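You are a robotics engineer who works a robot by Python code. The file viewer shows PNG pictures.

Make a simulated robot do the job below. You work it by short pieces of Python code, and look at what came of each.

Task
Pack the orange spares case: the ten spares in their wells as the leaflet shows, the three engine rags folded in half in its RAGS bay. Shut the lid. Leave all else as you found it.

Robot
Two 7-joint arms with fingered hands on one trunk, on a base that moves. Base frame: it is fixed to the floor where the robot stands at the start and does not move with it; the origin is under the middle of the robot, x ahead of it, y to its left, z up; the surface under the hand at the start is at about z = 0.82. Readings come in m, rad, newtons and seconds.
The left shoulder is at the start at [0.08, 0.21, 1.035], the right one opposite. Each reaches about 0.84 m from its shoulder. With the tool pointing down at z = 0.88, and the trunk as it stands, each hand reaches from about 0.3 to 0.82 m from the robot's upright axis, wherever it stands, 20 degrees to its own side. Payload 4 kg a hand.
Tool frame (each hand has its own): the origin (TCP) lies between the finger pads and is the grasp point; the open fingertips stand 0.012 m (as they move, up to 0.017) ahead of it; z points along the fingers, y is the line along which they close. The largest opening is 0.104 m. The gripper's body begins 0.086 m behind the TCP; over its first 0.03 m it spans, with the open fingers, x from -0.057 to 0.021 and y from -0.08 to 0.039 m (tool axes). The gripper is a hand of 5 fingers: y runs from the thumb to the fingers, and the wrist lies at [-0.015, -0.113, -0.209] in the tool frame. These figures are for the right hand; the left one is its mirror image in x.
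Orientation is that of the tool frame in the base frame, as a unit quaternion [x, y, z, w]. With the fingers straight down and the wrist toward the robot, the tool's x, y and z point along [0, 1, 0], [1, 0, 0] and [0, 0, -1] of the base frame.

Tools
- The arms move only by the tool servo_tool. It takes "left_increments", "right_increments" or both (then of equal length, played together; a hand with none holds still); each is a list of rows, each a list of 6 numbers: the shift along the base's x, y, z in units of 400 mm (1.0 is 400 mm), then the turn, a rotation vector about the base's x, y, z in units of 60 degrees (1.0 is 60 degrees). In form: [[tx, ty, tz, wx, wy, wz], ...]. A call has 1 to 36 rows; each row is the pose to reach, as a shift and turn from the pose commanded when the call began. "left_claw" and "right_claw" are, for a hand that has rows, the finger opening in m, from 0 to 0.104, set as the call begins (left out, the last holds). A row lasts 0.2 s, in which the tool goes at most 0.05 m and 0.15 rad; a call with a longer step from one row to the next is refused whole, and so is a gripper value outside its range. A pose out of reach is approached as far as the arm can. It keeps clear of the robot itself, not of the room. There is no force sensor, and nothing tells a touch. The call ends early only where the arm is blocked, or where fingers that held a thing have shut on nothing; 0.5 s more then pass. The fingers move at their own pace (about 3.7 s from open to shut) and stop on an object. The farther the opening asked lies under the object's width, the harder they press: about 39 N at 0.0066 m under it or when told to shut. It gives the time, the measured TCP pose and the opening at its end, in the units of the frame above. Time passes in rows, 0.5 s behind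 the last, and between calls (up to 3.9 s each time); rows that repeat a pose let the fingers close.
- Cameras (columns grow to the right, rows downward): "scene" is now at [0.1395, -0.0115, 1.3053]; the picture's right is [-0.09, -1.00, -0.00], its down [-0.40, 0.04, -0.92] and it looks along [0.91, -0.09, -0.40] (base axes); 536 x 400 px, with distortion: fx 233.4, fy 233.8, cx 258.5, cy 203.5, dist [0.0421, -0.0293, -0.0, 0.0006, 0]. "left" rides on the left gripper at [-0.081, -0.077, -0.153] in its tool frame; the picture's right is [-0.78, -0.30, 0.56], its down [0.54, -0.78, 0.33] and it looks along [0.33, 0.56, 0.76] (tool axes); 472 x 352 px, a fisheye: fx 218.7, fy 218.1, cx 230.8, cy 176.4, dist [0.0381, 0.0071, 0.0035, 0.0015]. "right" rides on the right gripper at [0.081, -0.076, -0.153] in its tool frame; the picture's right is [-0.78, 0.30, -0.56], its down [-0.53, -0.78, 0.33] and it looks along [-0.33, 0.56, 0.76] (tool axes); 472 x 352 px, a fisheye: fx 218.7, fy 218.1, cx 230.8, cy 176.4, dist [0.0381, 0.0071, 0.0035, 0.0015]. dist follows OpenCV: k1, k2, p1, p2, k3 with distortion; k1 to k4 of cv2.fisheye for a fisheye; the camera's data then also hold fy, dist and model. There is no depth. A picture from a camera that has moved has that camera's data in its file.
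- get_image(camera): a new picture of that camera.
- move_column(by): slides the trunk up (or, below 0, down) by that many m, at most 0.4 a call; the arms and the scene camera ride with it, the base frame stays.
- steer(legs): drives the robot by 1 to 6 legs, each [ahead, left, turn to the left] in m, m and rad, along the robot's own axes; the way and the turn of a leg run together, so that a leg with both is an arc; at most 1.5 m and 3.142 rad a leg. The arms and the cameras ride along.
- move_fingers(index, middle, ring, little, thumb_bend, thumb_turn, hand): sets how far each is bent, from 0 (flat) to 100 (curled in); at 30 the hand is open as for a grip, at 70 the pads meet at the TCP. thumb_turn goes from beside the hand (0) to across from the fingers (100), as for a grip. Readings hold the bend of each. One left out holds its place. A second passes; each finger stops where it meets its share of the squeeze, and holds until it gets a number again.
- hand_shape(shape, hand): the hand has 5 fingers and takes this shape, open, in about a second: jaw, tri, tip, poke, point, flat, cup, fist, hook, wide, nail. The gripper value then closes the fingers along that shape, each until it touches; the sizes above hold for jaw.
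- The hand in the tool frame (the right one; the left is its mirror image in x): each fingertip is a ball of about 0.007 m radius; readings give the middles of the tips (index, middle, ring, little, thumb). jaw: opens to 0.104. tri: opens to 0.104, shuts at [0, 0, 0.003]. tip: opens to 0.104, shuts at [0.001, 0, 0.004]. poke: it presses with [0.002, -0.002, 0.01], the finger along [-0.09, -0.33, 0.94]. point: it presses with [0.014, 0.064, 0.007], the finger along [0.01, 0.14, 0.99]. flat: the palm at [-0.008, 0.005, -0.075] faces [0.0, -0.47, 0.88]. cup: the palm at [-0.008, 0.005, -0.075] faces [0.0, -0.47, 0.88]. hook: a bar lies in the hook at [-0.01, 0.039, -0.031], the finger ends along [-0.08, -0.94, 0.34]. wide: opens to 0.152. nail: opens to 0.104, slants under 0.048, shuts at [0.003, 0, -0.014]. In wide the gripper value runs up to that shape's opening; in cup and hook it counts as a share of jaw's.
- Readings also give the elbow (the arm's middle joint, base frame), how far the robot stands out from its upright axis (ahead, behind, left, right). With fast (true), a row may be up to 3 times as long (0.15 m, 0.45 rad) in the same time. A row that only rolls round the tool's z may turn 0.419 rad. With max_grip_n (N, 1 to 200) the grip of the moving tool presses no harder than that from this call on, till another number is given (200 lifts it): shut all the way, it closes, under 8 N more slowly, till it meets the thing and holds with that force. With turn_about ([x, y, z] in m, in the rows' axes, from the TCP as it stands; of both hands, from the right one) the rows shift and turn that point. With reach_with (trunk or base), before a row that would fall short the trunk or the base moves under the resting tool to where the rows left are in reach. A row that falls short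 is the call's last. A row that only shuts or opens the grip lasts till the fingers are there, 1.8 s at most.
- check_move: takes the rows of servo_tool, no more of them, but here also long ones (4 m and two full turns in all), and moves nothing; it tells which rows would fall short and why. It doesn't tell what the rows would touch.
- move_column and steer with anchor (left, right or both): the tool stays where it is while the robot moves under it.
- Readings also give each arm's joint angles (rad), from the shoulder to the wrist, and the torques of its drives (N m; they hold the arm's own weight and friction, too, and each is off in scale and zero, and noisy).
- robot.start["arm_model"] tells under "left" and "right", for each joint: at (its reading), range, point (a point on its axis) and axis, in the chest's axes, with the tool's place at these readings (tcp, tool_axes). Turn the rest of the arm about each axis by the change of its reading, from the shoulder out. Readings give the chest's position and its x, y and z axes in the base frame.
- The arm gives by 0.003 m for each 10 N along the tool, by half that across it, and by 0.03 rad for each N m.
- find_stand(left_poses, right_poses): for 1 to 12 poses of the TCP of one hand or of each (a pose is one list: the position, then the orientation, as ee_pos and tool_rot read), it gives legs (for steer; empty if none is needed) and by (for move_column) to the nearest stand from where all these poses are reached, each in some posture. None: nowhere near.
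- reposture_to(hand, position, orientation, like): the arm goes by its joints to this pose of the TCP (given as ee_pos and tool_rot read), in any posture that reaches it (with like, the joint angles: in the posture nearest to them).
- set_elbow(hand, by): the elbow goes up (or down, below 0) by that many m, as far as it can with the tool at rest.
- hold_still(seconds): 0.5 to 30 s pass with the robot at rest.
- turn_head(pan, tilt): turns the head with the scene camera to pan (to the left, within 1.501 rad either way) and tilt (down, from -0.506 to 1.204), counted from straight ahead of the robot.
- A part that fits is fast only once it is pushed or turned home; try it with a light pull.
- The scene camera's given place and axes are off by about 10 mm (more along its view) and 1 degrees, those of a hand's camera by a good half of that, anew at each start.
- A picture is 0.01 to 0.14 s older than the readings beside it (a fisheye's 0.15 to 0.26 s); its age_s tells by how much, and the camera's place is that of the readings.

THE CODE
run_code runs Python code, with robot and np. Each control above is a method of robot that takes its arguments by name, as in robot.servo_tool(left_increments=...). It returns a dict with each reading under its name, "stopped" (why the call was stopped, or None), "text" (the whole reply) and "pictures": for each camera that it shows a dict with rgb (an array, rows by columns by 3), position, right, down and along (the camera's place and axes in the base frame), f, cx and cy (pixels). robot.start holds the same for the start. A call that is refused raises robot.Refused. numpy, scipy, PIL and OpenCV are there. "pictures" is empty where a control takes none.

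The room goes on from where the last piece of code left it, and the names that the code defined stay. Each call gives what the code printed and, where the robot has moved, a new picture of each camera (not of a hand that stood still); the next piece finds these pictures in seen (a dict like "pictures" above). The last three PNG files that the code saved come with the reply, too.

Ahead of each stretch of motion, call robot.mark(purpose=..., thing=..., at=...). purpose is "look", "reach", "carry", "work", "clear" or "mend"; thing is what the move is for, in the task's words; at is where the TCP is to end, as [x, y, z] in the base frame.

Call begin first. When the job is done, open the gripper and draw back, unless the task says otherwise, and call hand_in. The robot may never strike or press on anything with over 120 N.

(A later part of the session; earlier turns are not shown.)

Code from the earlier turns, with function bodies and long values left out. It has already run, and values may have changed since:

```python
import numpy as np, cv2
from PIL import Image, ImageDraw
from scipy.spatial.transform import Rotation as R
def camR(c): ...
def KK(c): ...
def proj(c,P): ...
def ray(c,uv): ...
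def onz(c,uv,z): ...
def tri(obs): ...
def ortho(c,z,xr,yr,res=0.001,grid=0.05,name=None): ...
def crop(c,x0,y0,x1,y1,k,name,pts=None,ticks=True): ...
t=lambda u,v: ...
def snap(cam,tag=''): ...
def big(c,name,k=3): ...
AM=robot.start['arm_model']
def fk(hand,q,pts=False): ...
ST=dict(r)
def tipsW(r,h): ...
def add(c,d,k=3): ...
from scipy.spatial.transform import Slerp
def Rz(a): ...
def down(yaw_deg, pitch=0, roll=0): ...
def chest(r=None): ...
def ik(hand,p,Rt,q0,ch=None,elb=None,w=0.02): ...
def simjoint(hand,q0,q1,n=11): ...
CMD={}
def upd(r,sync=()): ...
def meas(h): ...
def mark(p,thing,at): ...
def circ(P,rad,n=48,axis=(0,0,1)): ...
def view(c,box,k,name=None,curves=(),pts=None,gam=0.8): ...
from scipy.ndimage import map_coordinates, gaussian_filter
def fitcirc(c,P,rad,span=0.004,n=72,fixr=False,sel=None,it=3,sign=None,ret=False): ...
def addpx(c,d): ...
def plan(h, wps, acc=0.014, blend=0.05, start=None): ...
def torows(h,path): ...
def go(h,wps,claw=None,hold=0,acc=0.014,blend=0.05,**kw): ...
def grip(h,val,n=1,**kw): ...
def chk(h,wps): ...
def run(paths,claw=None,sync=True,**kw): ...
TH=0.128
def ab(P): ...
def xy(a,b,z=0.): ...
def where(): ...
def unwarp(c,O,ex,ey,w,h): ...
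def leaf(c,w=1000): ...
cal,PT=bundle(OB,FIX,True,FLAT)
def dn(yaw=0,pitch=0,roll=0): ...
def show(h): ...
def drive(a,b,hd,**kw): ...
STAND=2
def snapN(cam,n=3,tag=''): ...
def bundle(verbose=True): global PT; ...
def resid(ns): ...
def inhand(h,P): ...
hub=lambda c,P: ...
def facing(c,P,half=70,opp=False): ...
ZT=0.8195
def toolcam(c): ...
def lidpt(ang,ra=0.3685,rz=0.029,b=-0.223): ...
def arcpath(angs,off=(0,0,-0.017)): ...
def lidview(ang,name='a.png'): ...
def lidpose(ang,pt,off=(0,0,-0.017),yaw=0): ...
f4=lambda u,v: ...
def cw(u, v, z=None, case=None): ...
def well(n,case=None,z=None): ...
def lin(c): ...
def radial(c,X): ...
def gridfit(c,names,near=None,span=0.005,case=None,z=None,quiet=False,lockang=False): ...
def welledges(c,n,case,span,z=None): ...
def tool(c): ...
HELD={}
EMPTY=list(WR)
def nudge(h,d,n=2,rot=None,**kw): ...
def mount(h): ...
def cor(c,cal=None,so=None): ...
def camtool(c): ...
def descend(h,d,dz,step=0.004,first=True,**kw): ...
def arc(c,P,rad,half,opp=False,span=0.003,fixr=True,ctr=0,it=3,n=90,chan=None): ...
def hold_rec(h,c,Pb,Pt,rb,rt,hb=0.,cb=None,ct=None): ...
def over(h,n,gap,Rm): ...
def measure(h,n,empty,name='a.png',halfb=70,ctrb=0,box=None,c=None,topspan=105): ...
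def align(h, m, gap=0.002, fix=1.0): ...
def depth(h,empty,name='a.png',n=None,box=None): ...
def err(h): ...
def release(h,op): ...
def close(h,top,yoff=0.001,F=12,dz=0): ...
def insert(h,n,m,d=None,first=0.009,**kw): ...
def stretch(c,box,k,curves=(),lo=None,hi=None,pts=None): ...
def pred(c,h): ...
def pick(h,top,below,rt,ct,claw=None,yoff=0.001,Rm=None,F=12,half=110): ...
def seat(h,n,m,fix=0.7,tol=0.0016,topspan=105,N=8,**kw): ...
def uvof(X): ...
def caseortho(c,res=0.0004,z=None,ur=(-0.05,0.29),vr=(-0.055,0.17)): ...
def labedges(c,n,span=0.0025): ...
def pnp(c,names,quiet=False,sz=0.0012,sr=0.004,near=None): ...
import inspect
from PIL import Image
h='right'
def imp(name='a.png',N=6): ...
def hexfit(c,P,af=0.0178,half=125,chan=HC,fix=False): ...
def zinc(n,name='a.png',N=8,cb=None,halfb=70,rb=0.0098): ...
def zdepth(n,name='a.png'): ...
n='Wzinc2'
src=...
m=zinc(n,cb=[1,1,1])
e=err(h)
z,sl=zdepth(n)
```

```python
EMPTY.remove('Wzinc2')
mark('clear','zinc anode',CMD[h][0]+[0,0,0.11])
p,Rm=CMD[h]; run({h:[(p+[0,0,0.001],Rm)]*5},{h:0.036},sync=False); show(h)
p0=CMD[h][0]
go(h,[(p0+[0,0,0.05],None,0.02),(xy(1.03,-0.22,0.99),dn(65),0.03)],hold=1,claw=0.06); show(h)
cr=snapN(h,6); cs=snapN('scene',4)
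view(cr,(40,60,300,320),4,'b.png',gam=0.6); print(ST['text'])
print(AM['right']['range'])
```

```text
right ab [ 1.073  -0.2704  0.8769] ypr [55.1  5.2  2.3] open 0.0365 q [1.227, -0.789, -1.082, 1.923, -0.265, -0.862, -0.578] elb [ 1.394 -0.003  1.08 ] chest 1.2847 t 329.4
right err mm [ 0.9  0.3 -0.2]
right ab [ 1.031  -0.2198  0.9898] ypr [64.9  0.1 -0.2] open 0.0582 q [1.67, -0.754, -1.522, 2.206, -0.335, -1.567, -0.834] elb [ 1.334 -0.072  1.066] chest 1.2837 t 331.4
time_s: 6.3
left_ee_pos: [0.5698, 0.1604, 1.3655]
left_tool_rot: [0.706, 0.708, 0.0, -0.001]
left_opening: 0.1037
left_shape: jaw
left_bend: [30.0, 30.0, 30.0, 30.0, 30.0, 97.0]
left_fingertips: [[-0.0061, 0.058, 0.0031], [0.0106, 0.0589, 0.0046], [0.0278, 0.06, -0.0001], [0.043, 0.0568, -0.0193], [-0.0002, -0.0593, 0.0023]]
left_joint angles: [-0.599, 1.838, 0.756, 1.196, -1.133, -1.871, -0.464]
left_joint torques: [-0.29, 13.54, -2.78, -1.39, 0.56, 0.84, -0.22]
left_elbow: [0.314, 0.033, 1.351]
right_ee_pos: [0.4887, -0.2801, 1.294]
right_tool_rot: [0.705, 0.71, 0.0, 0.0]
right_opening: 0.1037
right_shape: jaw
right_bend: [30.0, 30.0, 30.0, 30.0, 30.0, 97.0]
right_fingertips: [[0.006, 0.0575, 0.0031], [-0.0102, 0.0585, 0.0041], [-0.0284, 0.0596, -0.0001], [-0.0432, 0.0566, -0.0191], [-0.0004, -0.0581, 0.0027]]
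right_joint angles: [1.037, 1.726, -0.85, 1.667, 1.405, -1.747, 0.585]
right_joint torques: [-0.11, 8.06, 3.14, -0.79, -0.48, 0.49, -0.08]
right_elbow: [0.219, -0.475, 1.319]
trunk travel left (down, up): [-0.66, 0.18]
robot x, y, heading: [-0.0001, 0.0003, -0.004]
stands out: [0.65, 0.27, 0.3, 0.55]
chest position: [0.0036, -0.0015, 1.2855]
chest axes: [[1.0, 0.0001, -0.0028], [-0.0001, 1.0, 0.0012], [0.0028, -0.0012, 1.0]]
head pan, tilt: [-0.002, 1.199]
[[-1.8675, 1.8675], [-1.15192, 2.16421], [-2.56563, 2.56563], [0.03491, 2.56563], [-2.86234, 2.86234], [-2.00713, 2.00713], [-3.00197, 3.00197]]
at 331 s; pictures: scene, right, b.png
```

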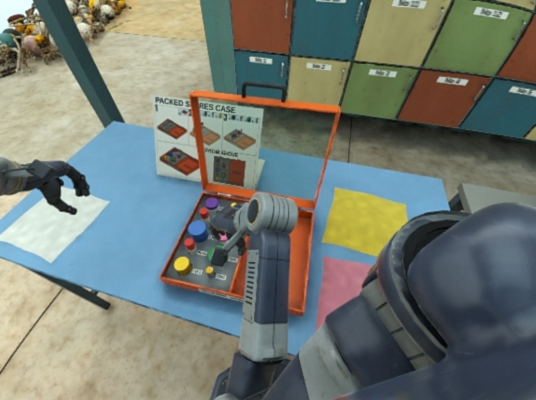

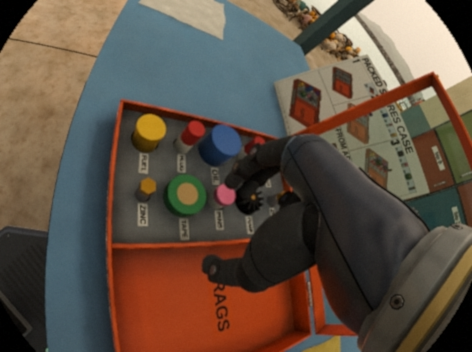

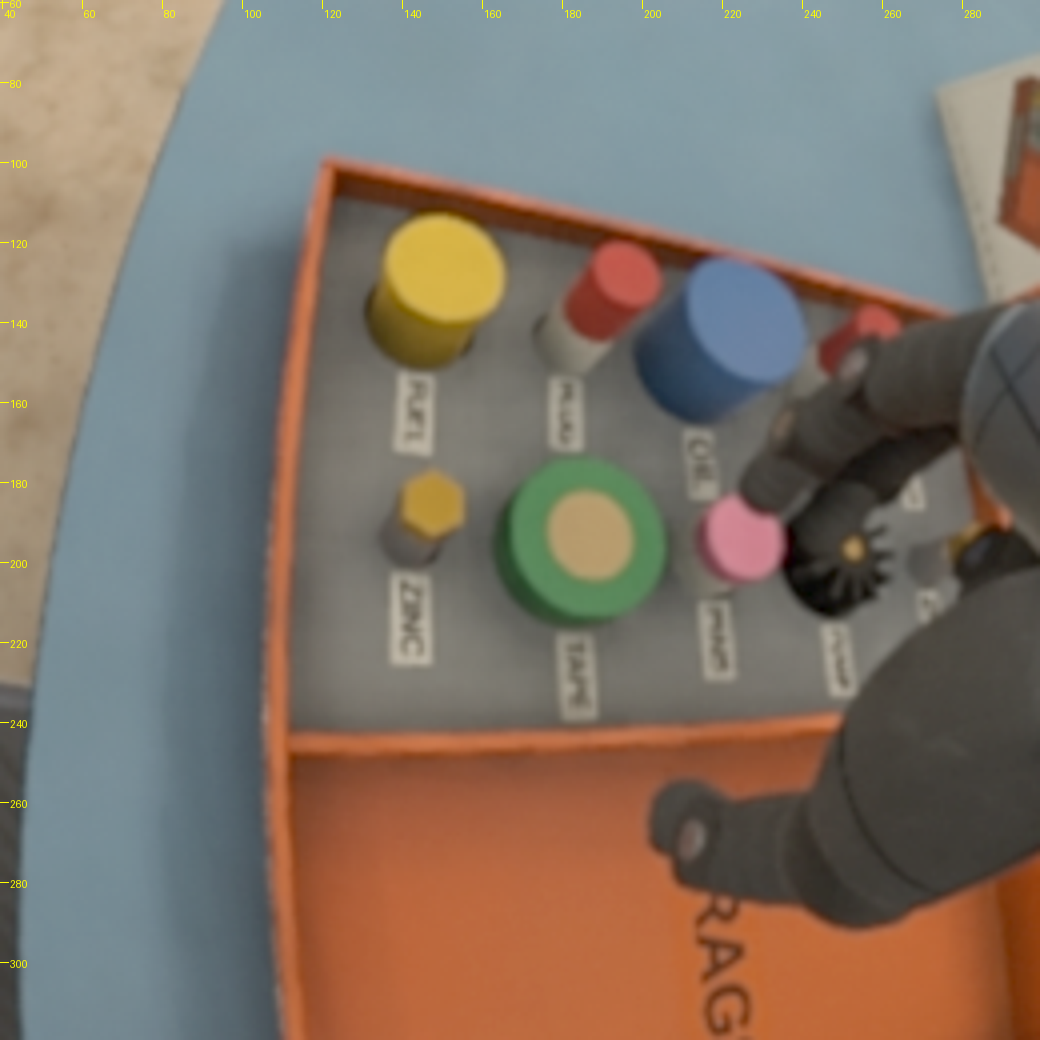

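```python
print(ST['stands out'], ST['trunk travel left (down, up)'], ST['robot x, y, heading'])
SH0=np.array([0.003,0,0]); pnp(cr,[])
for nm,uv,zz in (('Wblack',(252.8,196.3),0.8605),('Wpink',(225,194),0.8708),('Wgreen',(187,193),0.867),('Wzinc2',(148,185.5),0.878)):
    print(nm,((np.ravel(onz(cor(cr),uv,zz))-well(nm))*1000).round(1))
for k in PT: print(k,ab(PT[k]).round(3))
```

```text
[0.67, 0.27, 0.49, 0.29] [-0.659, 0.181] [1.3828, 0.1629, -2.227]
pnp wells 0 labels 209 shift [ 2.2 -0.1 -1.5] tilt [-1.3  0.2 13.5] sd [0.31 0.43 0.41] med 0.25
Wblack [-2.3 -3.9 15.8]
Wpink [ 1.1 -0.8 26.1]
Wgreen [ 1.5  0.7 22.3]
Wzinc2 [ 0.1 -1.9 33.3]
cBLb [[ 0.804 -0.022  0.82 ]]
cBLt [[ 0.803 -0.021  0.909]]
cFLt [[ 1.13  -0.02   0.908]]
cFRt [[ 1.133 -0.427  0.909]]
sNL [[ 0.518 -0.266  0.821]]
sFL [[ 0.71  -0.258  0.821]]
sNR [[ 0.54  -0.686  0.819]]
sTL [[ 0.562 -0.264  1.082]]
yellow [[ 0.513 -0.15   0.874]]
green [[ 0.693 -0.073  0.862]]
pink [[0.526 0.212 0.866]]
an1 [[ 0.612 -0.18   0.875]]
yNL [[0.615 0.302 0.819]]
pFR [[1.173 0.038 0.818]]
wFL [[ 1.171 -0.784  0.819]]
cBRt [[ 0.805 -0.428  0.909]]
cBRb [[ 0.805 -0.428  0.819]]
an2 [[0.575 0.1   0.872]]
purple [[ 0.586 -0.107  0.865]]
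blue [[0.502 0.067 0.881]]
black [[ 0.7   -0.179  0.857]]
yFR [[0.86  0.026 0.82 ]]
yNR [[0.599 0.045 0.819]]
yFL [[0.876 0.283 0.819]]
pNR [[0.911 0.035 0.82 ]]
red1 [[ 0.994 -0.5    0.894]]
red2 [[ 0.878 -0.495  0.894]]
pNL [[0.903 0.292 0.819]]
wNL [[ 0.908 -0.769  0.819]]
leg [[ 2.514 -0.442  0.012]]
post [[ 3.374 -1.19  -0.014]]
tFR [[ 1.197 -1.089  0.819]]
pFL [[1.168 0.296 0.818]]
tNR [[ 0.445 -1.104  0.819]]
sTR [[ 0.581 -0.682  1.08 ]]
wNR [[ 0.896 -1.026  0.821]]
Wpurple [[ 0.851 -0.377  0.845]]
Wplug1 [[ 0.91  -0.376  0.845]]
Wblue [[ 0.969 -0.376  0.845]]
Wplug2 [[ 1.028 -0.376  0.845]]
Wyellow [[ 1.087 -0.376  0.845]]
Wzinc1 [[ 0.85  -0.292  0.845]]
Wblack [[ 0.909 -0.291  0.845]]
Wpink [[ 0.968 -0.291  0.845]]
Wgreen [[ 1.028 -0.291  0.845]]
Wzinc2 [[ 1.087 -0.29   0.845]]
yellowS [[ 1.049 -0.625  0.877]]
at 331 s; pictures: none, as the robot has not moved
```

```python
def chestat(a,b,hd,z=1.284):
    return np.r_[xy(a,b)[:2],z],Rz(np.pi+TH+np.radians(hd)).as_matrix()
UA=xy(1,0,0)-xy(0,0,0); UB=xy(0,1,0)-xy(0,0,0); UZ=np.array([0,0,1.])
def tiltto(deg): return R.from_rotvec(UB*np.radians(deg))   # >0: the hand's top leans toward +a
def leanb(deg): return R.from_rotvec(-UA*np.radians(deg))   # >0: top leans toward +b
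print(tiltto(20).apply(UZ)@UA, leanb(20).apply(UZ)@UB)
qR=np.array([1.0,0.3,-0.7,1.5,0.2,-1.1,-0.6]); qL=qR*np.array([-1,1,-1,1,-1,1,-1])
def test(st,poses):
    ch=chestat(*st)
    for hh,nm,p,Rm in poses:
        q,e,P=ik(hh,p,Rm,qR if hh=='right' else qL,ch)
        print(' ',hh,nm,'e %.3f'%e,q.round(2),'elb',ab(P[3]).round(2),'wr',ab(P[5]).round(2),'sh',ab(P[1]).round(2))
RF=tiltto(12)*dn(85); LN=tiltto(0)*dn(-85)
place=[('right','place',cw(0.018,0.22,0.84),RF),('left','place',cw(0.218,0.22,0.84),LN)]
pk=[('right','pink',xy(0.94,0.165,0.83),RF),('left','pink',xy(1.14,0.165,0.83),LN)]
yl=[('right','yel',xy(0.635,0.165,0.83),RF),('left','yel',xy(0.835,0.165,0.83),LN)]
for st,ps in (((1.47,0.03,15),pk+place),((1.33,0.06,15),yl+place),((1.38,0.08,25),pk+yl+place)):
    print(st); test(st,ps)
def fs(ps):
    r=robot.find_stand(left_poses=[[*map(float,p),*map(float,Rm.as_quat())] for hh,_,p,Rm in ps if hh=='left'],right_poses=[[*map(float,p),*map(float,Rm.as_quat())] for hh,_,p,Rm in ps if hh=='right']); print(r['text'][:300])
fs(pk+place); fs(yl+place); fs(pk+yl+place)
```

```text
0.3420201433256687 0.3420201433256687
(1.47, 0.03, 15)
  right pink e 0.000 [ 0.97  0.37 -0.72  1.34  0.9  -1.4  -1.6 ] elb [[1.28 0.28 1.  ]] wr [[0.98 0.28 1.04]] sh [[1.34 0.21 1.28]]
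  left pink e 0.000 [-1.14  0.42  0.33  1.22  0.4  -1.24 -0.99] elb [[ 1.39 -0.11  1.  ]] wr [[1.13 0.05 1.04]] sh [[ 1.45 -0.19  1.28]]
  right place e 0.000 [-0.12  0.91 -0.47  0.5   0.89 -0.85 -1.19] elb [[1.13 0.14 1.09]] wr [[ 0.89 -0.04  1.05]] sh [[1.34 0.21 1.28]]
  left place e 0.000 [-0.44  0.49  0.53  1.19  0.4  -1.75 -1.71] elb [[ 1.33 -0.16  1.01]] wr [[ 1.04 -0.26  1.05]] sh [[ 1.45 -0.19  1.28]]
(1.33, 0.06, 15)
  right yel e 0.000 [ 0.38  0.97 -0.27  0.34  0.95 -1.16 -1.84] elb [[0.97 0.28 1.1 ]] wr [[0.67 0.28 1.04]] sh [[1.2  0.24 1.28]]
  left yel e 0.000 [-0.8   0.96  0.58  0.4   0.18 -1.12 -1.4 ] elb [[ 1.11 -0.03  1.1 ]] wr [[0.83 0.05 1.04]] sh [[ 1.31 -0.16  1.28]]
  right place e 0.000 [ 0.01  0.61 -0.86  1.13  0.63 -0.89 -0.62] elb [[1.04 0.22 1.03]] wr [[ 0.89 -0.04  1.05]] sh [[1.2  0.24 1.28]]
  left place e 0.000 [-1.73 -0.38  1.47  1.69  1.02 -1.56 -1.42] elb [[ 1.34 -0.28  1.01]] wr [[ 1.04 -0.26  1.05]] sh [[ 1.31 -0.16  1.28]]
(1.38, 0.08, 25)
  right pink e 0.000 [ 1.1  -0.11 -0.44  1.76  0.64 -1.57 -1.75] elb [[1.27 0.21 0.99]] wr [[0.98 0.28 1.04]] sh [[1.22 0.24 1.28]]
  left pink e 0.000 [-1.31  0.18  0.28  1.51  0.46 -1.28 -0.94] elb [[ 1.38 -0.11  0.99]] wr [[1.13 0.05 1.04]] sh [[ 1.4  -0.14  1.28]]
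  right yel e 0.002 [ 0.52  1.11 -0.09  0.05  0.85 -1.08 -1.97] elb [[0.96 0.26 1.14]] wr [[0.68 0.28 1.04]] sh [[1.22 0.24 1.28]]
  left yel e 0.026 [-0.81  1.15  1.21  0.05 -0.46 -0.89 -1.53] elb [[ 1.15 -0.03  1.16]] wr [[0.88 0.04 1.05]] sh [[ 1.4  -0.14  1.28]]
  right place e 0.000 [ 0.17  0.63 -0.79  1.07  0.67 -0.89 -0.7 ] elb [[1.06 0.21 1.03]] wr [[ 0.89 -0.04  1.05]] sh [[1.22 0.24 1.28]]
  left place e 0.000 [-0.53  0.36  0.55  1.36  0.44 -1.87 -1.8 ] elb [[ 1.31 -0.13  1.  ]] wr [[ 1.04 -0.26  1.05]] sh [[ 1.4  -0.14  1.28]]
legs: [[0.0, 0.0, -0.262]]
by: 0.0
legs: [[0.075, -0.225, 0.0], [0.0, 0.0, -0.524]]
by: 0.0
legs: [[0.075, -0.225, 0.0], [0.0, 0.0, -0.524]]
by: 0.1
at 331 s; pictures: scene
```

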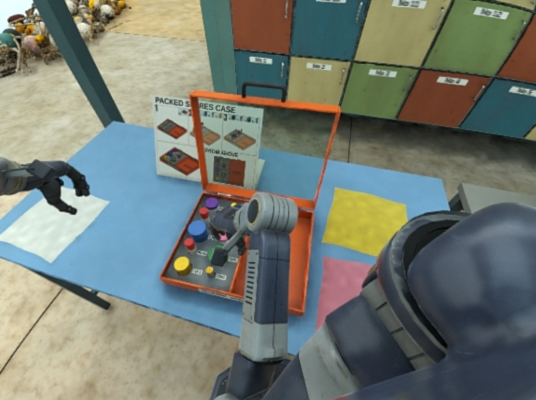

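```python
RF=tiltto(5)*dn(88,2); LN=tiltto(3)*dn(-88,2)
place=[('right','place',cw(0.018,0.22,0.84),RF),('left','place',cw(0.218,0.22,0.84),LN),('right','place hi',cw(0.03,0.28,0.95),RF),('left','place hi',cw(0.23,0.28,0.95),LN)]
pk=[('right','pink',xy(0.94,0.165,0.83),RF),('left','pink',xy(1.14,0.165,0.83),LN),('right','pink hi',xy(0.94,0.165,0.97),RF),('left','pink hi',xy(1.14,0.165,0.97),LN)]
test((1.45,0.03,20),pk+place)
print(STAND)
```

```text
  right pink e 0.000 [ 1.07  0.36 -0.67  1.34  0.91 -1.57 -1.62] elb [[1.25 0.27 1.  ]] wr [[0.95 0.29 1.04]] sh [[1.31 0.2  1.28]]
  left pink e 0.000 [-1.21  0.39  0.29  1.25  0.45 -1.21 -1.06] elb [[ 1.39 -0.12  1.  ]] wr [[1.14 0.04 1.04]] sh [[ 1.45 -0.19  1.28]]
  right pink hi e 0.000 [ 1.05  0.55 -0.63  1.62  1.06 -1.84 -1.27] elb [[1.2  0.3  1.02]] wr [[0.95 0.29 1.18]] sh [[1.31 0.2  1.28]]
  left pink hi e 0.000 [-1.17  0.54  0.22  1.53  0.39 -1.59 -0.85] elb [[ 1.36 -0.09  1.02]] wr [[1.14 0.04 1.18]] sh [[ 1.45 -0.19  1.28]]
  right place e 0.000 [ 0.02  0.85 -0.48  0.61  0.95 -1.   -1.2 ] elb [[1.1  0.14 1.07]] wr [[ 0.86 -0.03  1.05]] sh [[1.31 0.2  1.28]]
  left place e 0.000 [-0.51  0.47  0.52  1.2   0.45 -1.75 -1.79] elb [[ 1.33 -0.17  1.01]] wr [[ 1.05 -0.26  1.05]] sh [[ 1.45 -0.19  1.28]]
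  right place hi e 0.000 [ 0.29  0.82 -0.61  1.09  0.95 -1.32 -0.96] elb [[1.1  0.2  1.07]] wr [[0.86 0.03 1.16]] sh [[1.31 0.2  1.28]]
  left place hi e 0.000 [-0.62  0.54  0.42  1.49  0.51 -1.94 -1.44] elb [[ 1.32 -0.15  1.02]] wr [[ 1.06 -0.2   1.16]] sh [[ 1.45 -0.19  1.28]]
2
at 331 s; pictures: none, as the robot has not moved
```

```python
for k in ('SO','SOFF','CAL'):
    if k in globals(): print(k,globals()[k])
mark('reach','pink rag',xy(0.94,0.165,0.83))
drive(1.45,0.03,20); show('right'); show('left')
cs=snapN('scene',4)
Image.fromarray(cs['rgb']).resize((1072,800),Image.LANCZOS).save('s.png')
```

```text
SO {0: array([-0.0032,  0.0008,  0.0026]), 1: array([-0.0008, -0.0001,  0.0006]), 2: array([0., 0., 0.])}
CAL {'scene': array([-0.0005, -0.002 , -0.0063, -0.0013, -0.0025,  0.0099]), 'left': array([ 0.0033, -0.0017, -0.0091,  0.0035,  0.0071, -0.0012]), 'right': array([ 0.0049, -0.002 ,  0.0132, -0.0075, -0.0068,  0.0068])}
stand a,b [1.4529 0.0284] heading 200.25936671752646
head pan, tilt: [-0.497, 0.899]
right ab [ 1.0368 -0.0033  0.9898] ypr [40.   0.1 -0.2] open 0.0582 q [1.669, -0.754, -1.52, 2.206, -0.335, -1.566, -0.833] elb [1.374 0.004 1.066] chest 1.2837 t 333.5
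left ab [ 0.938  -0.3333  1.0993] ypr [-5.1  0.1  0.1] open 0.0362 q [0.689, 1.339, -1.196, 1.429, 1.14, -1.262, 0.204] elb [ 1.317 -0.456  1.208] chest 1.2837 t 333.5
at 334 s; pictures: scene, right, left, s.png
```

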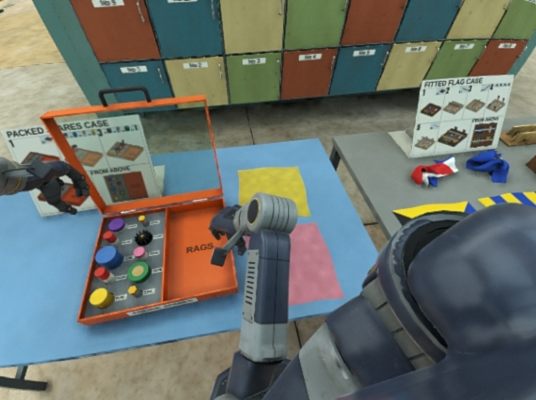

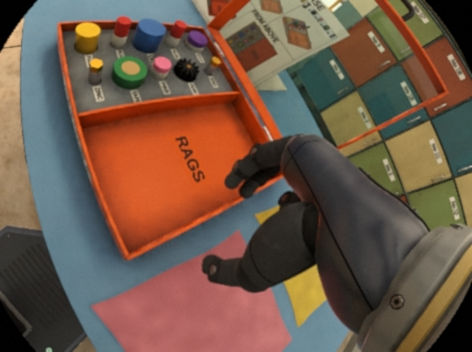

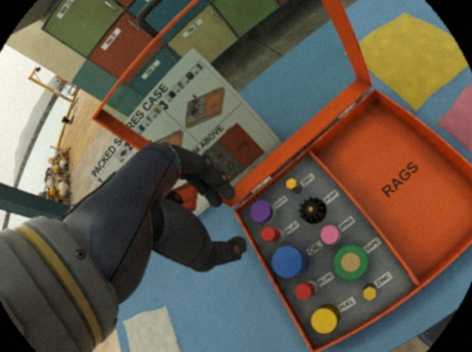

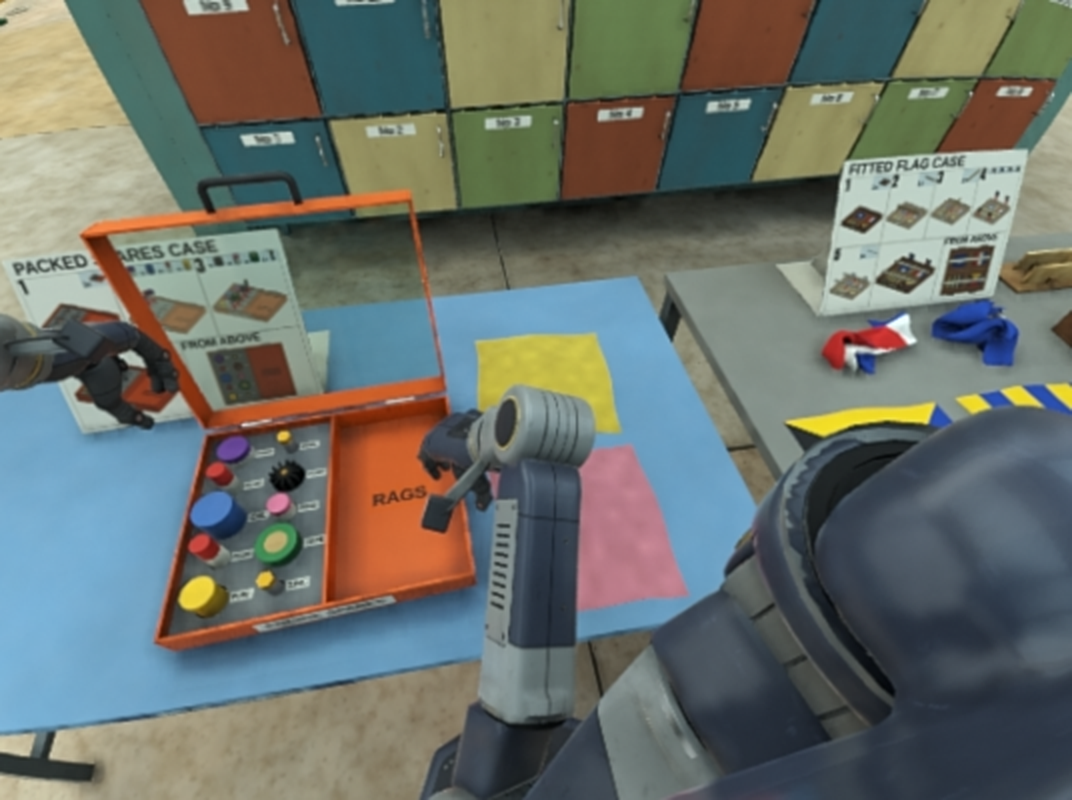

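```python
STAND=3
cr=snapN('right',6); cl=snapN('left',6)
def blob(c,uv,chan,r=6):
    im=c['rgb'].astype(float)@np.array(chan,float); u0,v0=int(round(uv[0])),int(round(uv[1])); s=im[v0-r:v0+r+1,u0-r:u0+r+1]; w=np.maximum(s-(s.max()*0.6+np.median(s)*0.4),0)
    yy,xx=np.mgrid[-r:r+1,-r:r+1]; return np.array([u0+(w*xx).sum()/w.sum(),v0+(w*yy).sum()/w.sum()])
for nm,z,chan,r in (('Wblack',0.8605,[1,.5,-.5],5),('Wgreen',0.867,[1,0,0],12),('Wpink',0.871,[1,-.5,0],10),('Wzinc1',0.878,[1,.5,-1],7),('Wzinc2',0.878,[1,.5,-1],7)):
    obs=[(cor(c),blob(c,proj(cor(c),well(nm,z=z))[0],chan,r)) for c in (cr,cl)]
    P,res=tri(obs); print(nm,((P-well(nm))*1000).round(1),res)
view(cl,(230,160,400,340),5,'a.png',gam=0.7); view(cr,(60,5,250,125),5,'b.png',gam=0.7)
def chk2(paths):
    n=max(len(p) for p in paths.values()); k=int(np.ceil(n/36)); a={}
    for hh,p in paths.items():
        p=p+[p[-1]]*(n-len(p)); a[hh+'_increments']=torows(hh,p[::-1][::k][::-1])
    r=robot.check_move(**a); print('\n'.join(l for l in r['text'].split('\n') if 'fingertips' not in l)[:900])
PR=xy(0.939,0.164,0.83); PL=xy(1.138,0.167,0.83)
pr=plan('right',[(PR+[0,0,0.12],RF,0.04),(PR+[0,0,0.05],None,0.02)])
pl=plan('left',[(xy(1.10,-0.12,1.02),dn(-45,3),0.042),(PL+[0,0,0.12],LN,0.042),(PL+[0,0,0.05],None,0.02)])
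print(len(pr),len(pl)); chk2({'right':pr,'left':pl})
```

```text
Wblack [-2.9  2.3 19.8] [array([-1.5, -0.4]), array([-0.1, -1.6])]
Wgreen [-0.9  4.2 25. ] [array([-1.6, -0.5]), array([-0.2, -1.7])]
Wpink [-0.3  3.6 30.9] [array([-1.6, -0.5]), array([-0.1, -1.7])]
Wzinc1 [-1.2  4.5 39.4] [array([-1.6, -0.4]), array([-0.1, -1.7])]
Wzinc2 [-1.   1.9 40. ] [array([-1.7, -0.5]), array([-0.2, -1.7])]
13 20
left hand would fall short: row 15, 16, 17, 18, 19 (row 15: the arm would meet the other arm; short by 0.022 m and 0.052 rad; another posture of the arm reaches the last pose; with reach_with the robot looks for a place from which the rows are in reach)
right hand would fall short: row 3, 4, 5, 6, 7, 8, 9, 10, 11, 12, 13, 14, 15, 16, 17, 18, 19, 20 (row 3: joint 1 at its end (1 is at the shoulder); short by 0.018 m and 0.07 rad; another posture of the arm reaches the last pose; with reach_with the robot looks for a place from which the rows are in reach)
at 334 s; pictures: scene, a.png, b.png
```

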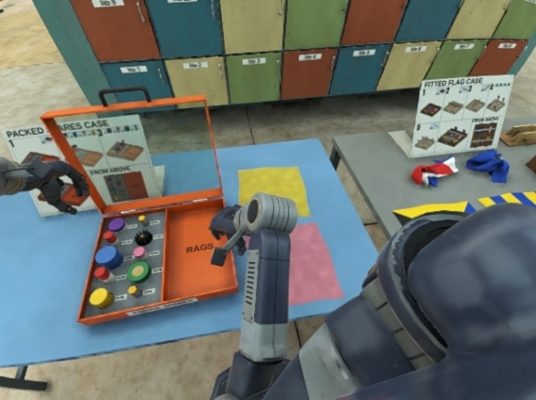

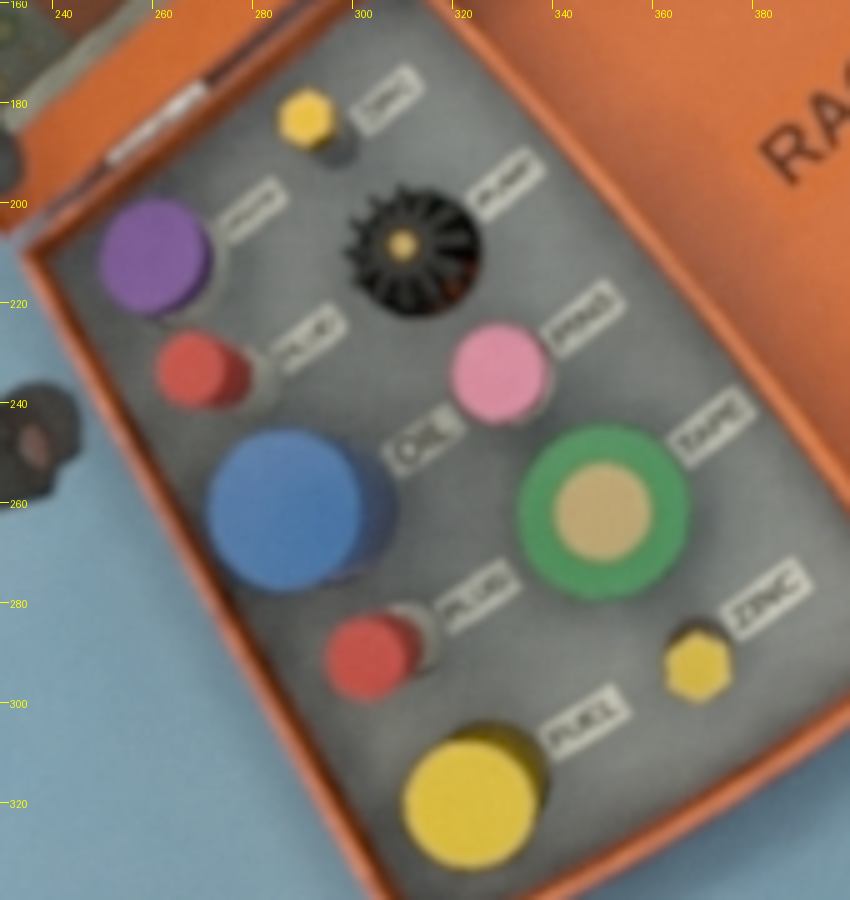

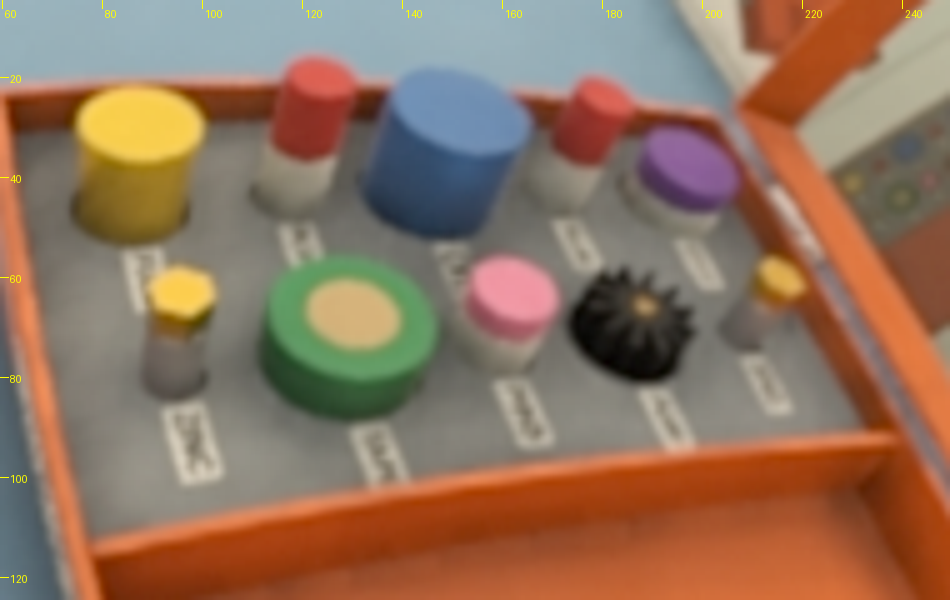

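```python
q0=np.array(ST['right_joint angles']); Ph=PR+[0,0,0.11]
qT,e,P=ik('right',Ph,RF,np.array([1.05,0.55,-0.75,1.6,1.0,-1.75,-1.27])); print(qT.round(2),e,ab(P[3]))
cp,cM=chest()
for s in np.linspace(0,1,7):
    t_,Rt,P,_=fk('right',q0+(qT-q0)*s,True); print(round(s,2),ab(cp+cM@t_).round(3),'elb',ab(cp+cM@P[3]).round(2),'z',(cM@Rt[:,2]).round(2))
```

```text
[ 1.12  0.51 -0.72  1.58  1.05 -1.77 -1.34] 1.681563936574883e-08 [[1.2169 0.2981 1.0152]]
0.0 [[ 1.039 -0.003  0.991]] elb [[1.37 0.   1.07]] z [-0.01  0.   -1.  ]
0.17 [[1.056 0.006 0.933]] elb [[1.38 0.05 1.03]] z [ 0.04  0.07 -1.  ]
0.33 [[1.063 0.034 0.888]] elb [[1.36 0.11 1.  ]] z [ 0.07  0.12 -0.99]
0.5 [[1.055 0.073 0.862]] elb [[1.34 0.17 0.99]] z [ 0.07  0.14 -0.99]
0.67 [[1.029 0.113 0.861]] elb [[1.31 0.22 0.98]] z [ 0.06  0.12 -0.99]
0.83 [[0.988 0.146 0.887]] elb [[1.27 0.26 0.99]] z [ 0.    0.06 -1.  ]
1.0 [[0.939 0.164 0.94 ]] elb [[1.22 0.3  1.02]] z [-0.08 -0.05 -1.  ]
at 334 s; pictures: none, as the robot has not moved
```

```python
for via in ([(xy(0.92,0.0,0.97),dn(40))],[(xy(0.90,0.06,0.96),dn(40))],[(xy(0.93,0.10,0.97),dn(30))],[(xy(0.93,0.03,0.97),dn(65))]):
    pr=plan('right',via+[(PR+[0,0,0.10],RF,0.04),(PR+[0,0,0.05],None,0.02)])
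    print(ab(via[0][0]),len(pr)); chk2({'right':pr})
```

```text
[[ 0.92 -0.    0.97]] 15
right hand would fall short: row 3, 4, 5, 6, 7, 8, 9, 10, 11, 12, 13, 14, 15 (row 3: joint 1 at its end (1 is at the shoulder); short by 0.031 m and 0.0 rad; another posture of the arm reaches the last pose; with reach_with the robot looks for a place from which the rows are in reach)
[[0.9  0.06 0.96]] 16
right hand would fall short: row 3, 4, 5, 6, 7, 8, 9, 10, 11, 12, 13, 14, 15, 16 (row 3: joint 1 at its end (1 is at the shoulder); short by 0.032 m and 0.0 rad; another posture of the arm reaches the last pose; with reach_with the robot looks for a place from which the rows are in reach)
[[0.93 0.1  0.97]] 17
right hand would fall short: row 3, 4, 5, 6, 7, 8, 9, 10, 11, 12, 13, 14, 15, 16, 17 (row 3: joint 1 at its end (1 is at the shoulder); short by 0.028 m and 0.035 rad; another posture of the arm reaches the last pose; with reach_with the robot looks for a place from which the rows are in reach)
[[0.93 0.03 0.97]] 12
right hand would fall short: row 3, 4, 5, 6, 7, 8, 9, 10, 11, 12 (row 3: joint 1 at its end (1 is at the shoulder); short by 0.03 m and 0.122 rad; another posture of the arm reaches the last pose; with reach_with the robot looks for a place from which the rows are in reach)
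at 334 s; pictures: scene
```

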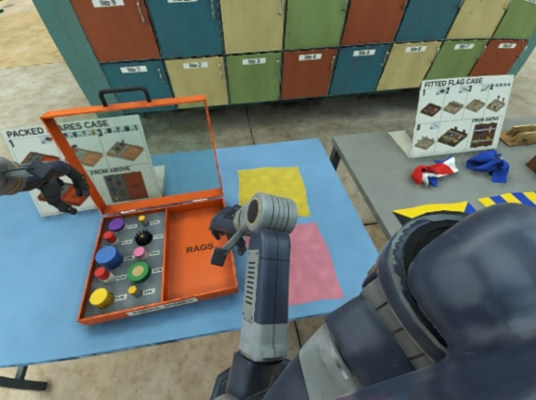

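```python
Ph=xy(0.94,0.16,0.99); Rh=tiltto(8)*dn(75,4)
qT,e,P=ik('right',Ph,Rh,np.array([1.05,0.55,-0.75,1.6,0.9,-1.75,-1.1])); print(qT.round(2),e,ab(P[3]))
mark('reach','pink rag',PR)
try:
    r=upd(robot.reposture_to(hand='right',position=[float(x) for x in Ph],orientation=[float(x) for x in Rh.as_quat()],like=[float(x) for x in qT]),('right',)); show('right')
except robot.Refused as ex: print('refused',ex)
pr=plan('right',[(PR+[0,0,0.08],RF,0.03),(PR+[0,0,0.05],None,0.02)])
pl=plan('left',[(xy(1.10,-0.12,1.02),dn(-45,3),0.042),(PL+[0,0,0.12],LN,0.042),(PL+[0,0,0.05],None,0.02)])
chk2({'right':pr,'left':pl})
```

```text
[ 1.15  0.46 -0.65  1.79  1.03 -1.74 -1.11] 4.186510965111385e-08 [[1.229  0.2899 1.0087]]
right ab [0.9405 0.1597 0.9897] ypr [75.7  6.1 -7.7] open 0.0586 q [1.175, 0.459, -0.682, 1.806, 1.038, -1.735, -1.096] elb [1.232 0.293 1.008] chest 1.2839 t 338.5
every row is in reach
at 339 s; pictures: scene, right
```

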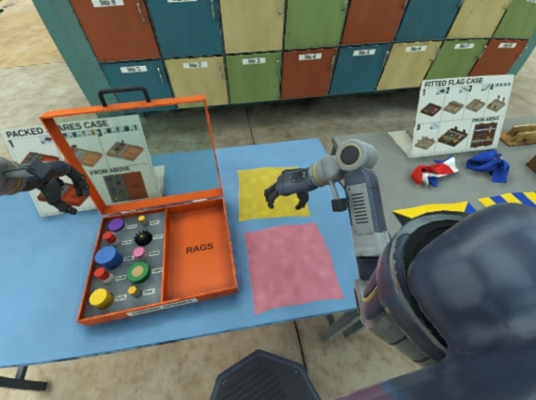

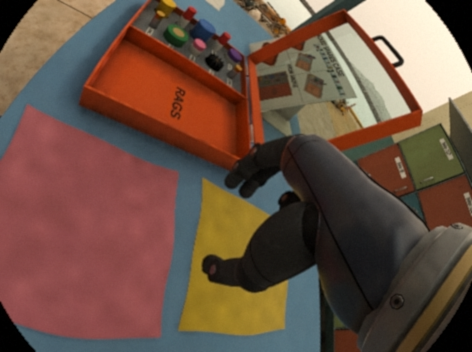

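```python
def abortho(c,z,ar,br,res=0.0005,grid=0.05,name=None,gam=0.8,pts=None):
    A,B=np.meshgrid(np.arange(ar[0],ar[1],res),np.arange(br[0],br[1],res),indexing='ij')
    P=xy(0,0,0)+A.reshape(-1,1)*UA+B.reshape(-1,1)*UB+[0,0,z]; cc=cor(c); uv=proj(cc,P).astype(np.float32)
    uv[((P-cc['position'])@cc['along'])<0.0]=-50
    raw=cv2.remap(np.asarray(c['rgb']),uv[:,0].reshape(A.shape),uv[:,1].reshape(A.shape),cv2.INTER_CUBIC)
    im=Image.fromarray((255*(raw/255.)**gam).astype('uint8')); dr=ImageDraw.Draw(im,'RGBA')
    if grid:
        for x in np.arange(np.ceil(ar[0]/grid)*grid,ar[1],grid):
            r=(x-ar[0])/res; dr.line([(0,r),(im.width,r)],fill=(255,255,255,70)); dr.text((2,r),f'{x:.2f}',fill=(255,255,0,255))
        for y in np.arange(np.ceil(br[0]/grid)*grid,br[1],grid):
            r=(y-br[0])/res; dr.line([(r,0),(r,im.height)],fill=(255,255,255,70)); dr.text((r,2),f'{y:.2f}',fill=(255,255,0,255))
    if pts is not None:
        for q in ab(np.array(pts)):
            x=(q[1]-br[0])/res;y=(q[0]-ar[0])/res; dr.ellipse([x-2,y-2,x+2,y+2],fill=(0,255,255,255))
    if name: im.save(name)
    return im,raw,A,B
def outline(raw,A,B,chan,rows):
    s=gaussian_filter(raw.astype(float)@np.array(chan,float),2); m=s>0
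    for a_ in rows:
        i=np.argmin(abs(A[:,0]-a_)); j=np.where(m[i])[0]
        if len(j): print('a',a_,'b',B[0,j[0]].round(4),B[0,j[-1]].round(4),'mid',((B[0,j[0]]+B[0,j[-1]])/2).round(4),'w',(B[0,j[-1]]-B[0,j[0]]).round(4))
    j=m.shape[1]//2; i=np.where(m[:,j])[0]; print('mid col',B[0,j].round(3),A[i[0],0].round(4),A[i[-1],0].round(4))
cr=snapN('right',6); cs=snapN('scene',6)
for c,nm in ((cr,'a.png'),(cs,'b.png')):
    im,raw,A,B=abortho(c,ZT+0.002,(0.89,1.20),(0.015,0.315),0.0004,name=nm); outline(raw,A,B,[1,-1,0],(0.92,0.94,0.99,1.04,1.09,1.14,1.16))
abortho(cr,ZT+0.002,(0.56,0.92),(-0.02,0.34),0.0005,name='c.png')
```

```text
a 0.92 b 0.031 0.2922 mid 0.1616 w 0.2612
a 0.94 b 0.0338 0.293 mid 0.1634 w 0.2592
a 0.99 b 0.0366 0.2974 mid 0.167 w 0.2608
a 1.04 b 0.0338 0.2986 mid 0.1662 w 0.2648
a 1.09 b 0.0346 0.3146 mid 0.1746 w 0.28
a 1.14 b 0.0346 0.177 mid 0.1058 w 0.1424
a 1.16 b 0.0338 0.135 mid 0.0844 w 0.1012
mid col 0.165 0.898 1.1452
a 0.92 b 0.0334 0.2926 mid 0.163 w 0.2592
a 0.94 b 0.0354 0.2934 mid 0.1644 w 0.258
a 0.99 b 0.0386 0.299 mid 0.1688 w 0.2604
a 1.04 b 0.0354 0.3002 mid 0.1678 w 0.2648
a 1.09 b 0.0362 0.2958 mid 0.166 w 0.2596
a 1.14 b 0.0378 0.2942 mid 0.166 w 0.2564
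a 1.16 b 0.0358 0.295 mid 0.1654 w 0.2592
mid col 0.165 0.904 1.1684
at 339 s; pictures: a.png, b.png, c.png
```

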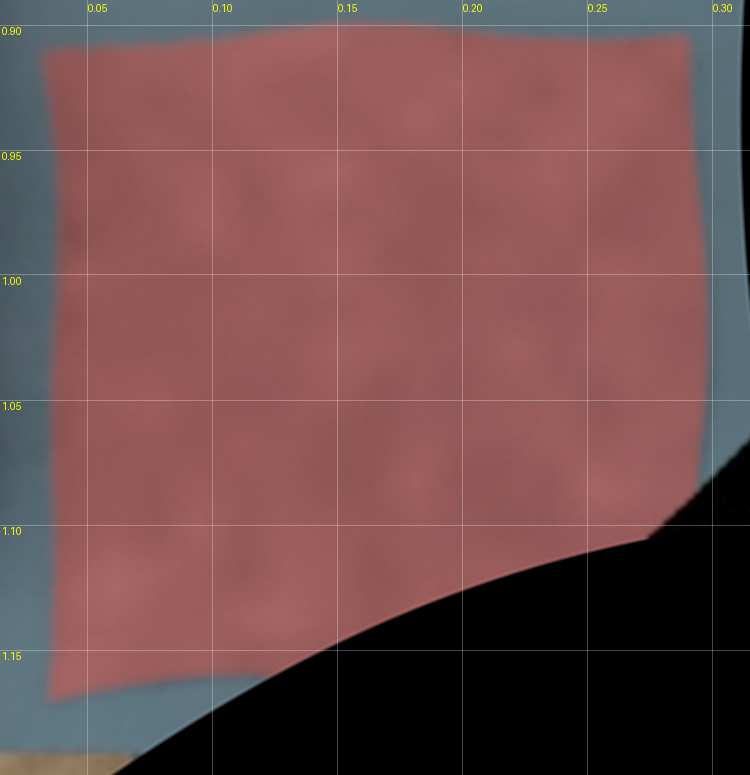

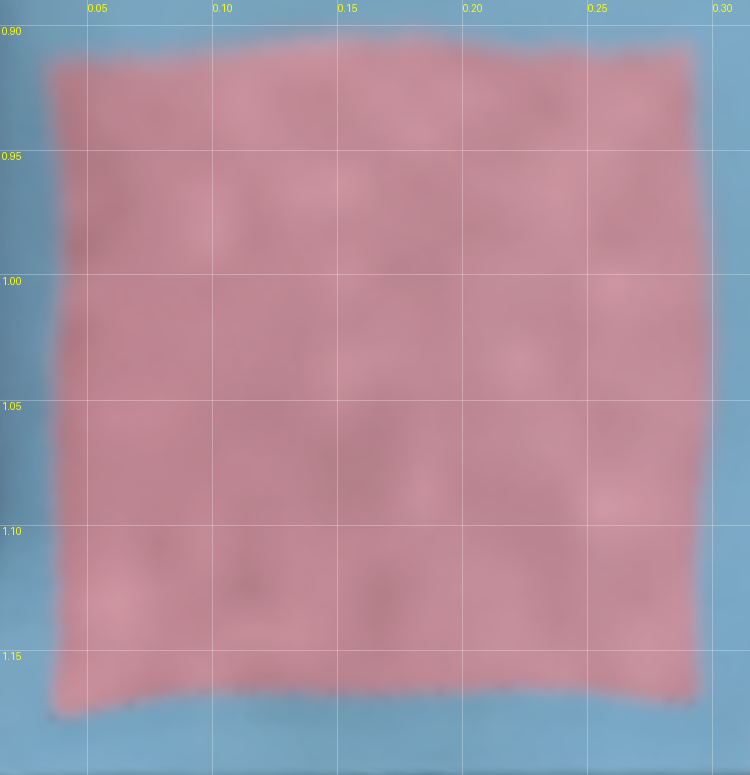

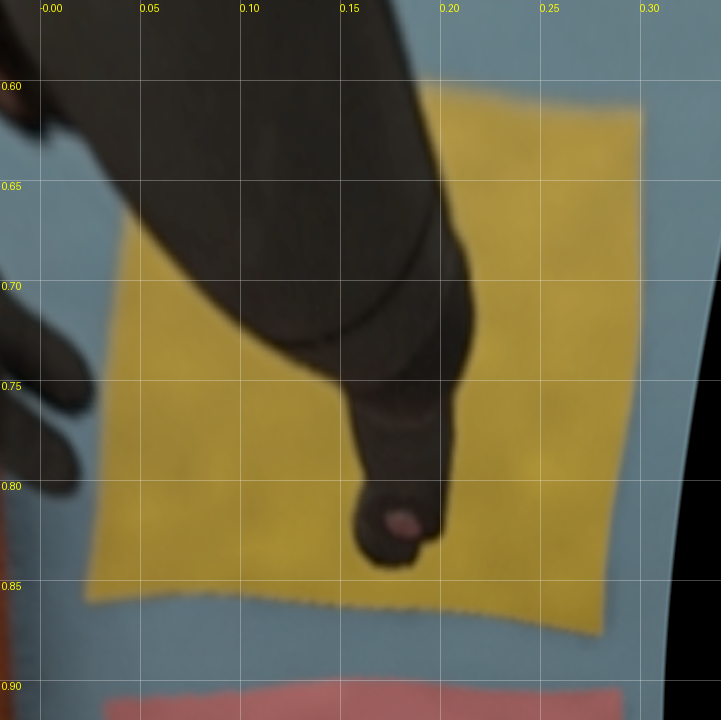

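```python
def go2(wr,wl,claw=None,hold=0,lead=0,blend=0.05,**kw):
    a=plan('right',wr,blend=blend); b=plan('left',wl,blend=blend); n=max(len(a),len(b))
    def stretch_(hh,p):
        if len(p)==n: return p
        p=[CMD[hh]]+p; t=np.linspace(0,len(p)-1,n+1)[1:]; P=np.array([x[0] for x in p]); sl=Slerp(np.arange(len(p)),R.concatenate([x[1] for x in p]))
        return [(np.array([np.interp(s,np.arange(len(p)),P[:,k]) for k in range(3)]),sl(s)) for s in t]
    a=stretch_('right',a); b=stretch_('left',b)
    return {'right':a+[a[-1]]*hold,'left':b+[b[-1]]*hold}
PR=xy(0.935,0.1635,0.8305); PL=xy(1.128,0.165,0.8305)
pp=go2([(PR+[0,0,0.06],RF,0.03),(PR+[0,0,0.015],None,0.015),(PR,None,0.005)],[(xy(1.10,-0.12,1.02),dn(-45,3),0.042),(PL+[0,0,0.10],LN,0.042),(PL+[0,0,0.015],None,0.02),(PL,None,0.005)],hold=1)
chk2(pp); print(len(pp['right']))
mark('reach','pink rag',PR)
run(pp,{'left':0.058},sync=False); print(err('right'),err('left')); show('right'); show('left')
print(ab(tipsW(ST,'right')[[0,1,4]]).round(4)); print(ab(tipsW(ST,'left')[[0,1,4]]).round(4))
```

```text
every row is in reach
25
right off by [-0.0002  0.0006  0.0034] 0.006596530232937262
left off by [0.0003 0.0023 0.0031] 0.004409264413312995
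[-0.18    0.5841  3.4   ] [0.2903 2.2598 3.1   ]
right ab [0.9349 0.1641 0.8339] ypr [88.   1.9 -5.3] open 0.0586 q [1.14, 0.389, -0.773, 1.358, 0.948, -1.55, -1.585] elb [1.243 0.279 1.001] chest 1.2835 t 343.6
left ab [1.1286 0.1672 0.8336] ypr [-88.    2.3   3. ] open 0.0573 q [-0.264, 0.864, -1.548, 1.222, 1.152, -0.712, -0.496] elb [ 1.223 -0.236  1.088] chest 1.2835 t 343.6
[[0.9413 0.1266 0.831 ]
 [0.9245 0.1276 0.8317]
 [0.9359 0.202  0.8298]]
[[1.1358 0.2036 0.8298]
 [1.118  0.2026 0.8313]
 [1.1301 0.1297 0.8284]]
at 344 s; pictures: scene, right, left
```

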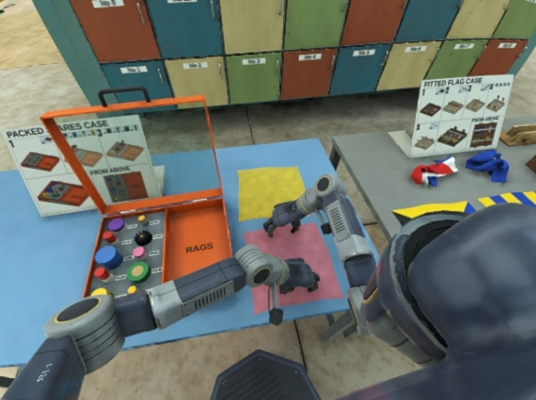

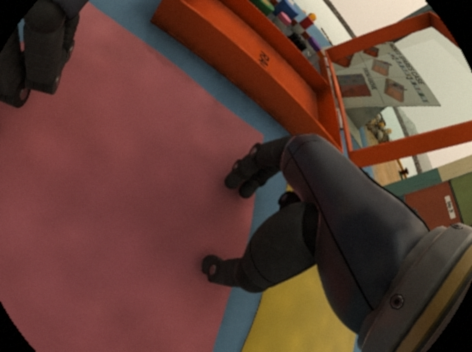

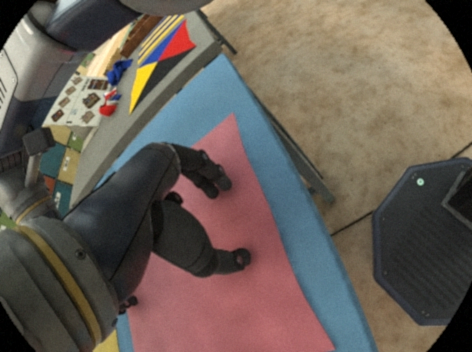

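```python
mark('work','pink rag',PR)
run({'right':[CMD['right']]*2,'left':[CMD['left']]*2},{'right':0.0,'left':0.0},sync=False,max_grip_n=25)
print(err('right'),err('left')); show('right'); show('left'); print(ST['right_fingertips'],ST['left_fingertips'])
cr=snapN('right',4); cl=snapN('left',4); cs=snapN('scene',4)
view(cr,(60,100,300,340),4,'a.png',gam=0.6); view(cl,(130,100,370,340),4,'b.png',gam=0.7); view(cs,(220,190,370,330),6,'s.png')
```

```text
STOPPED: stopped in row 1 (right hand): the held thing left the tool; the commanded pose is now the measured one
time_s: 347.3
left_ee_pos: [1.0972, 0.3092, 0.8309]
left_tool_rot: [-0.082, 0.996, 0.018, -0.027]
left_opening: 0.0
left_shape: tri
left_bend: [72.0, 75.0, 100.0, 100.0, 63.0, 100.0]
left_fingertips: [[-0.0071, -0.004, 0.0009], [0.0106, -0.0088, -0.0005], [0.0258, -0.0052, -0.065], [0.0371, -0.0061, -0.0705], [-0.0002, -0.0097, 0.0]]
left_joint angles: [-0.26, 0.859, -1.55, 1.22, 1.152, -0.709, -0.501]
left_joint torques: [-0.36, 10.86, 4.31, 2.67, 0.34, 0.84, -0.13]
left_elbow: [1.244, -0.079, 1.087]
right_ee_pos: [0.9047, 0.2823, 0.8343]
right_tool_rot: [0.998, 0.046, -0.044, 0.022]
right_op
right off by [-0.0018  0.0008  0.0038] 0.004191720771531255
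left off by [-0.0005  0.0016  0.0004] 0.00446490117165011
Traceback (most recent call last):
  File "code118", line 3, in <module>
    run({'right':[CMD['right']]*2,'left':[CMD['left']]*2},{'right':0.0,'left':0.0},sync=False,max_grip_n=25)
    ~~~^^^^^^^^^^^^^^^^^^^^^^^^^^^^^^^^^^^^^^^^^^^^^^^^^^^^^^^^^^^^^^^^^^^^^^^^^^^^^^^^^^^^^^^^^^^^^^^^^^^^^
  File "code16", line 4, in run
    r=_run(paths,claw,**kw)
  File "code12", line 60, in run
    if r['stopped']: raise RuntimeError('stopped')
                     ^^^^^^^^^^^^^^^^^^^^^^^^^^^^^
RuntimeError: stopped
at 347 s; pictures: scene, right, left
```

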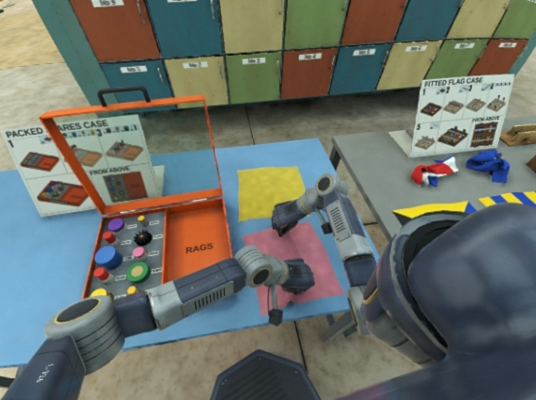

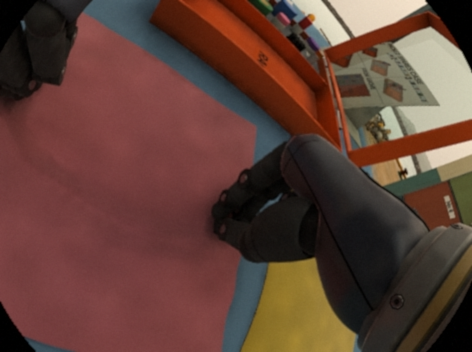

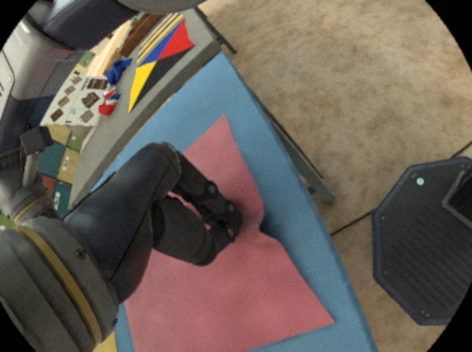

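```python
show('right'); show('left'); print(ST['right_fingertips'],ST['right_bend']); print(ST['left_fingertips'])
cr=snapN('right',6); cl=snapN('left',6); cs=snapN('scene',6)
view(cr,(130,130,310,310),5,'a.png',gam=0.5); view(cl,(150,130,330,310),5,'b.png',gam=0.6); view(cs,(220,190,370,330),6,'s.png')
```

```text
right ab [0.9333 0.1645 0.8343] ypr [88.   2.3 -5.2] open 0.0 q [1.141, 0.391, -0.77, 1.356, 0.955, -1.553, -1.587] elb [1.242 0.28  1.   ] chest 1.2832 t 347.3
left ab [1.1277 0.1666 0.8309] ypr [-88.    2.3   2.9] open 0.0 q [-0.26, 0.859, -1.55, 1.22, 1.152, -0.709, -0.501] elb [ 1.224 -0.237  1.087] chest 1.2832 t 347.3
[[0.0104, 0.0043, 0.0055], [-0.0091, -0.0041, 0.0033], [-0.0249, -0.0077, -0.0558], [-0.036, -0.0074, -0.0623], [0.0021, -0.0051, 0.0032]] [67.0, 73.0, 95.0, 96.0, 70.0, 100.0]
[[-0.0071, -0.004, 0.0009], [0.0106, -0.0088, -0.0005], [0.0258, -0.0052, -0.065], [0.0371, -0.0061, -0.0705], [-0.0002, -0.0097, 0.0]]
at 347 s; pictures: a.png, b.png, s.png
```

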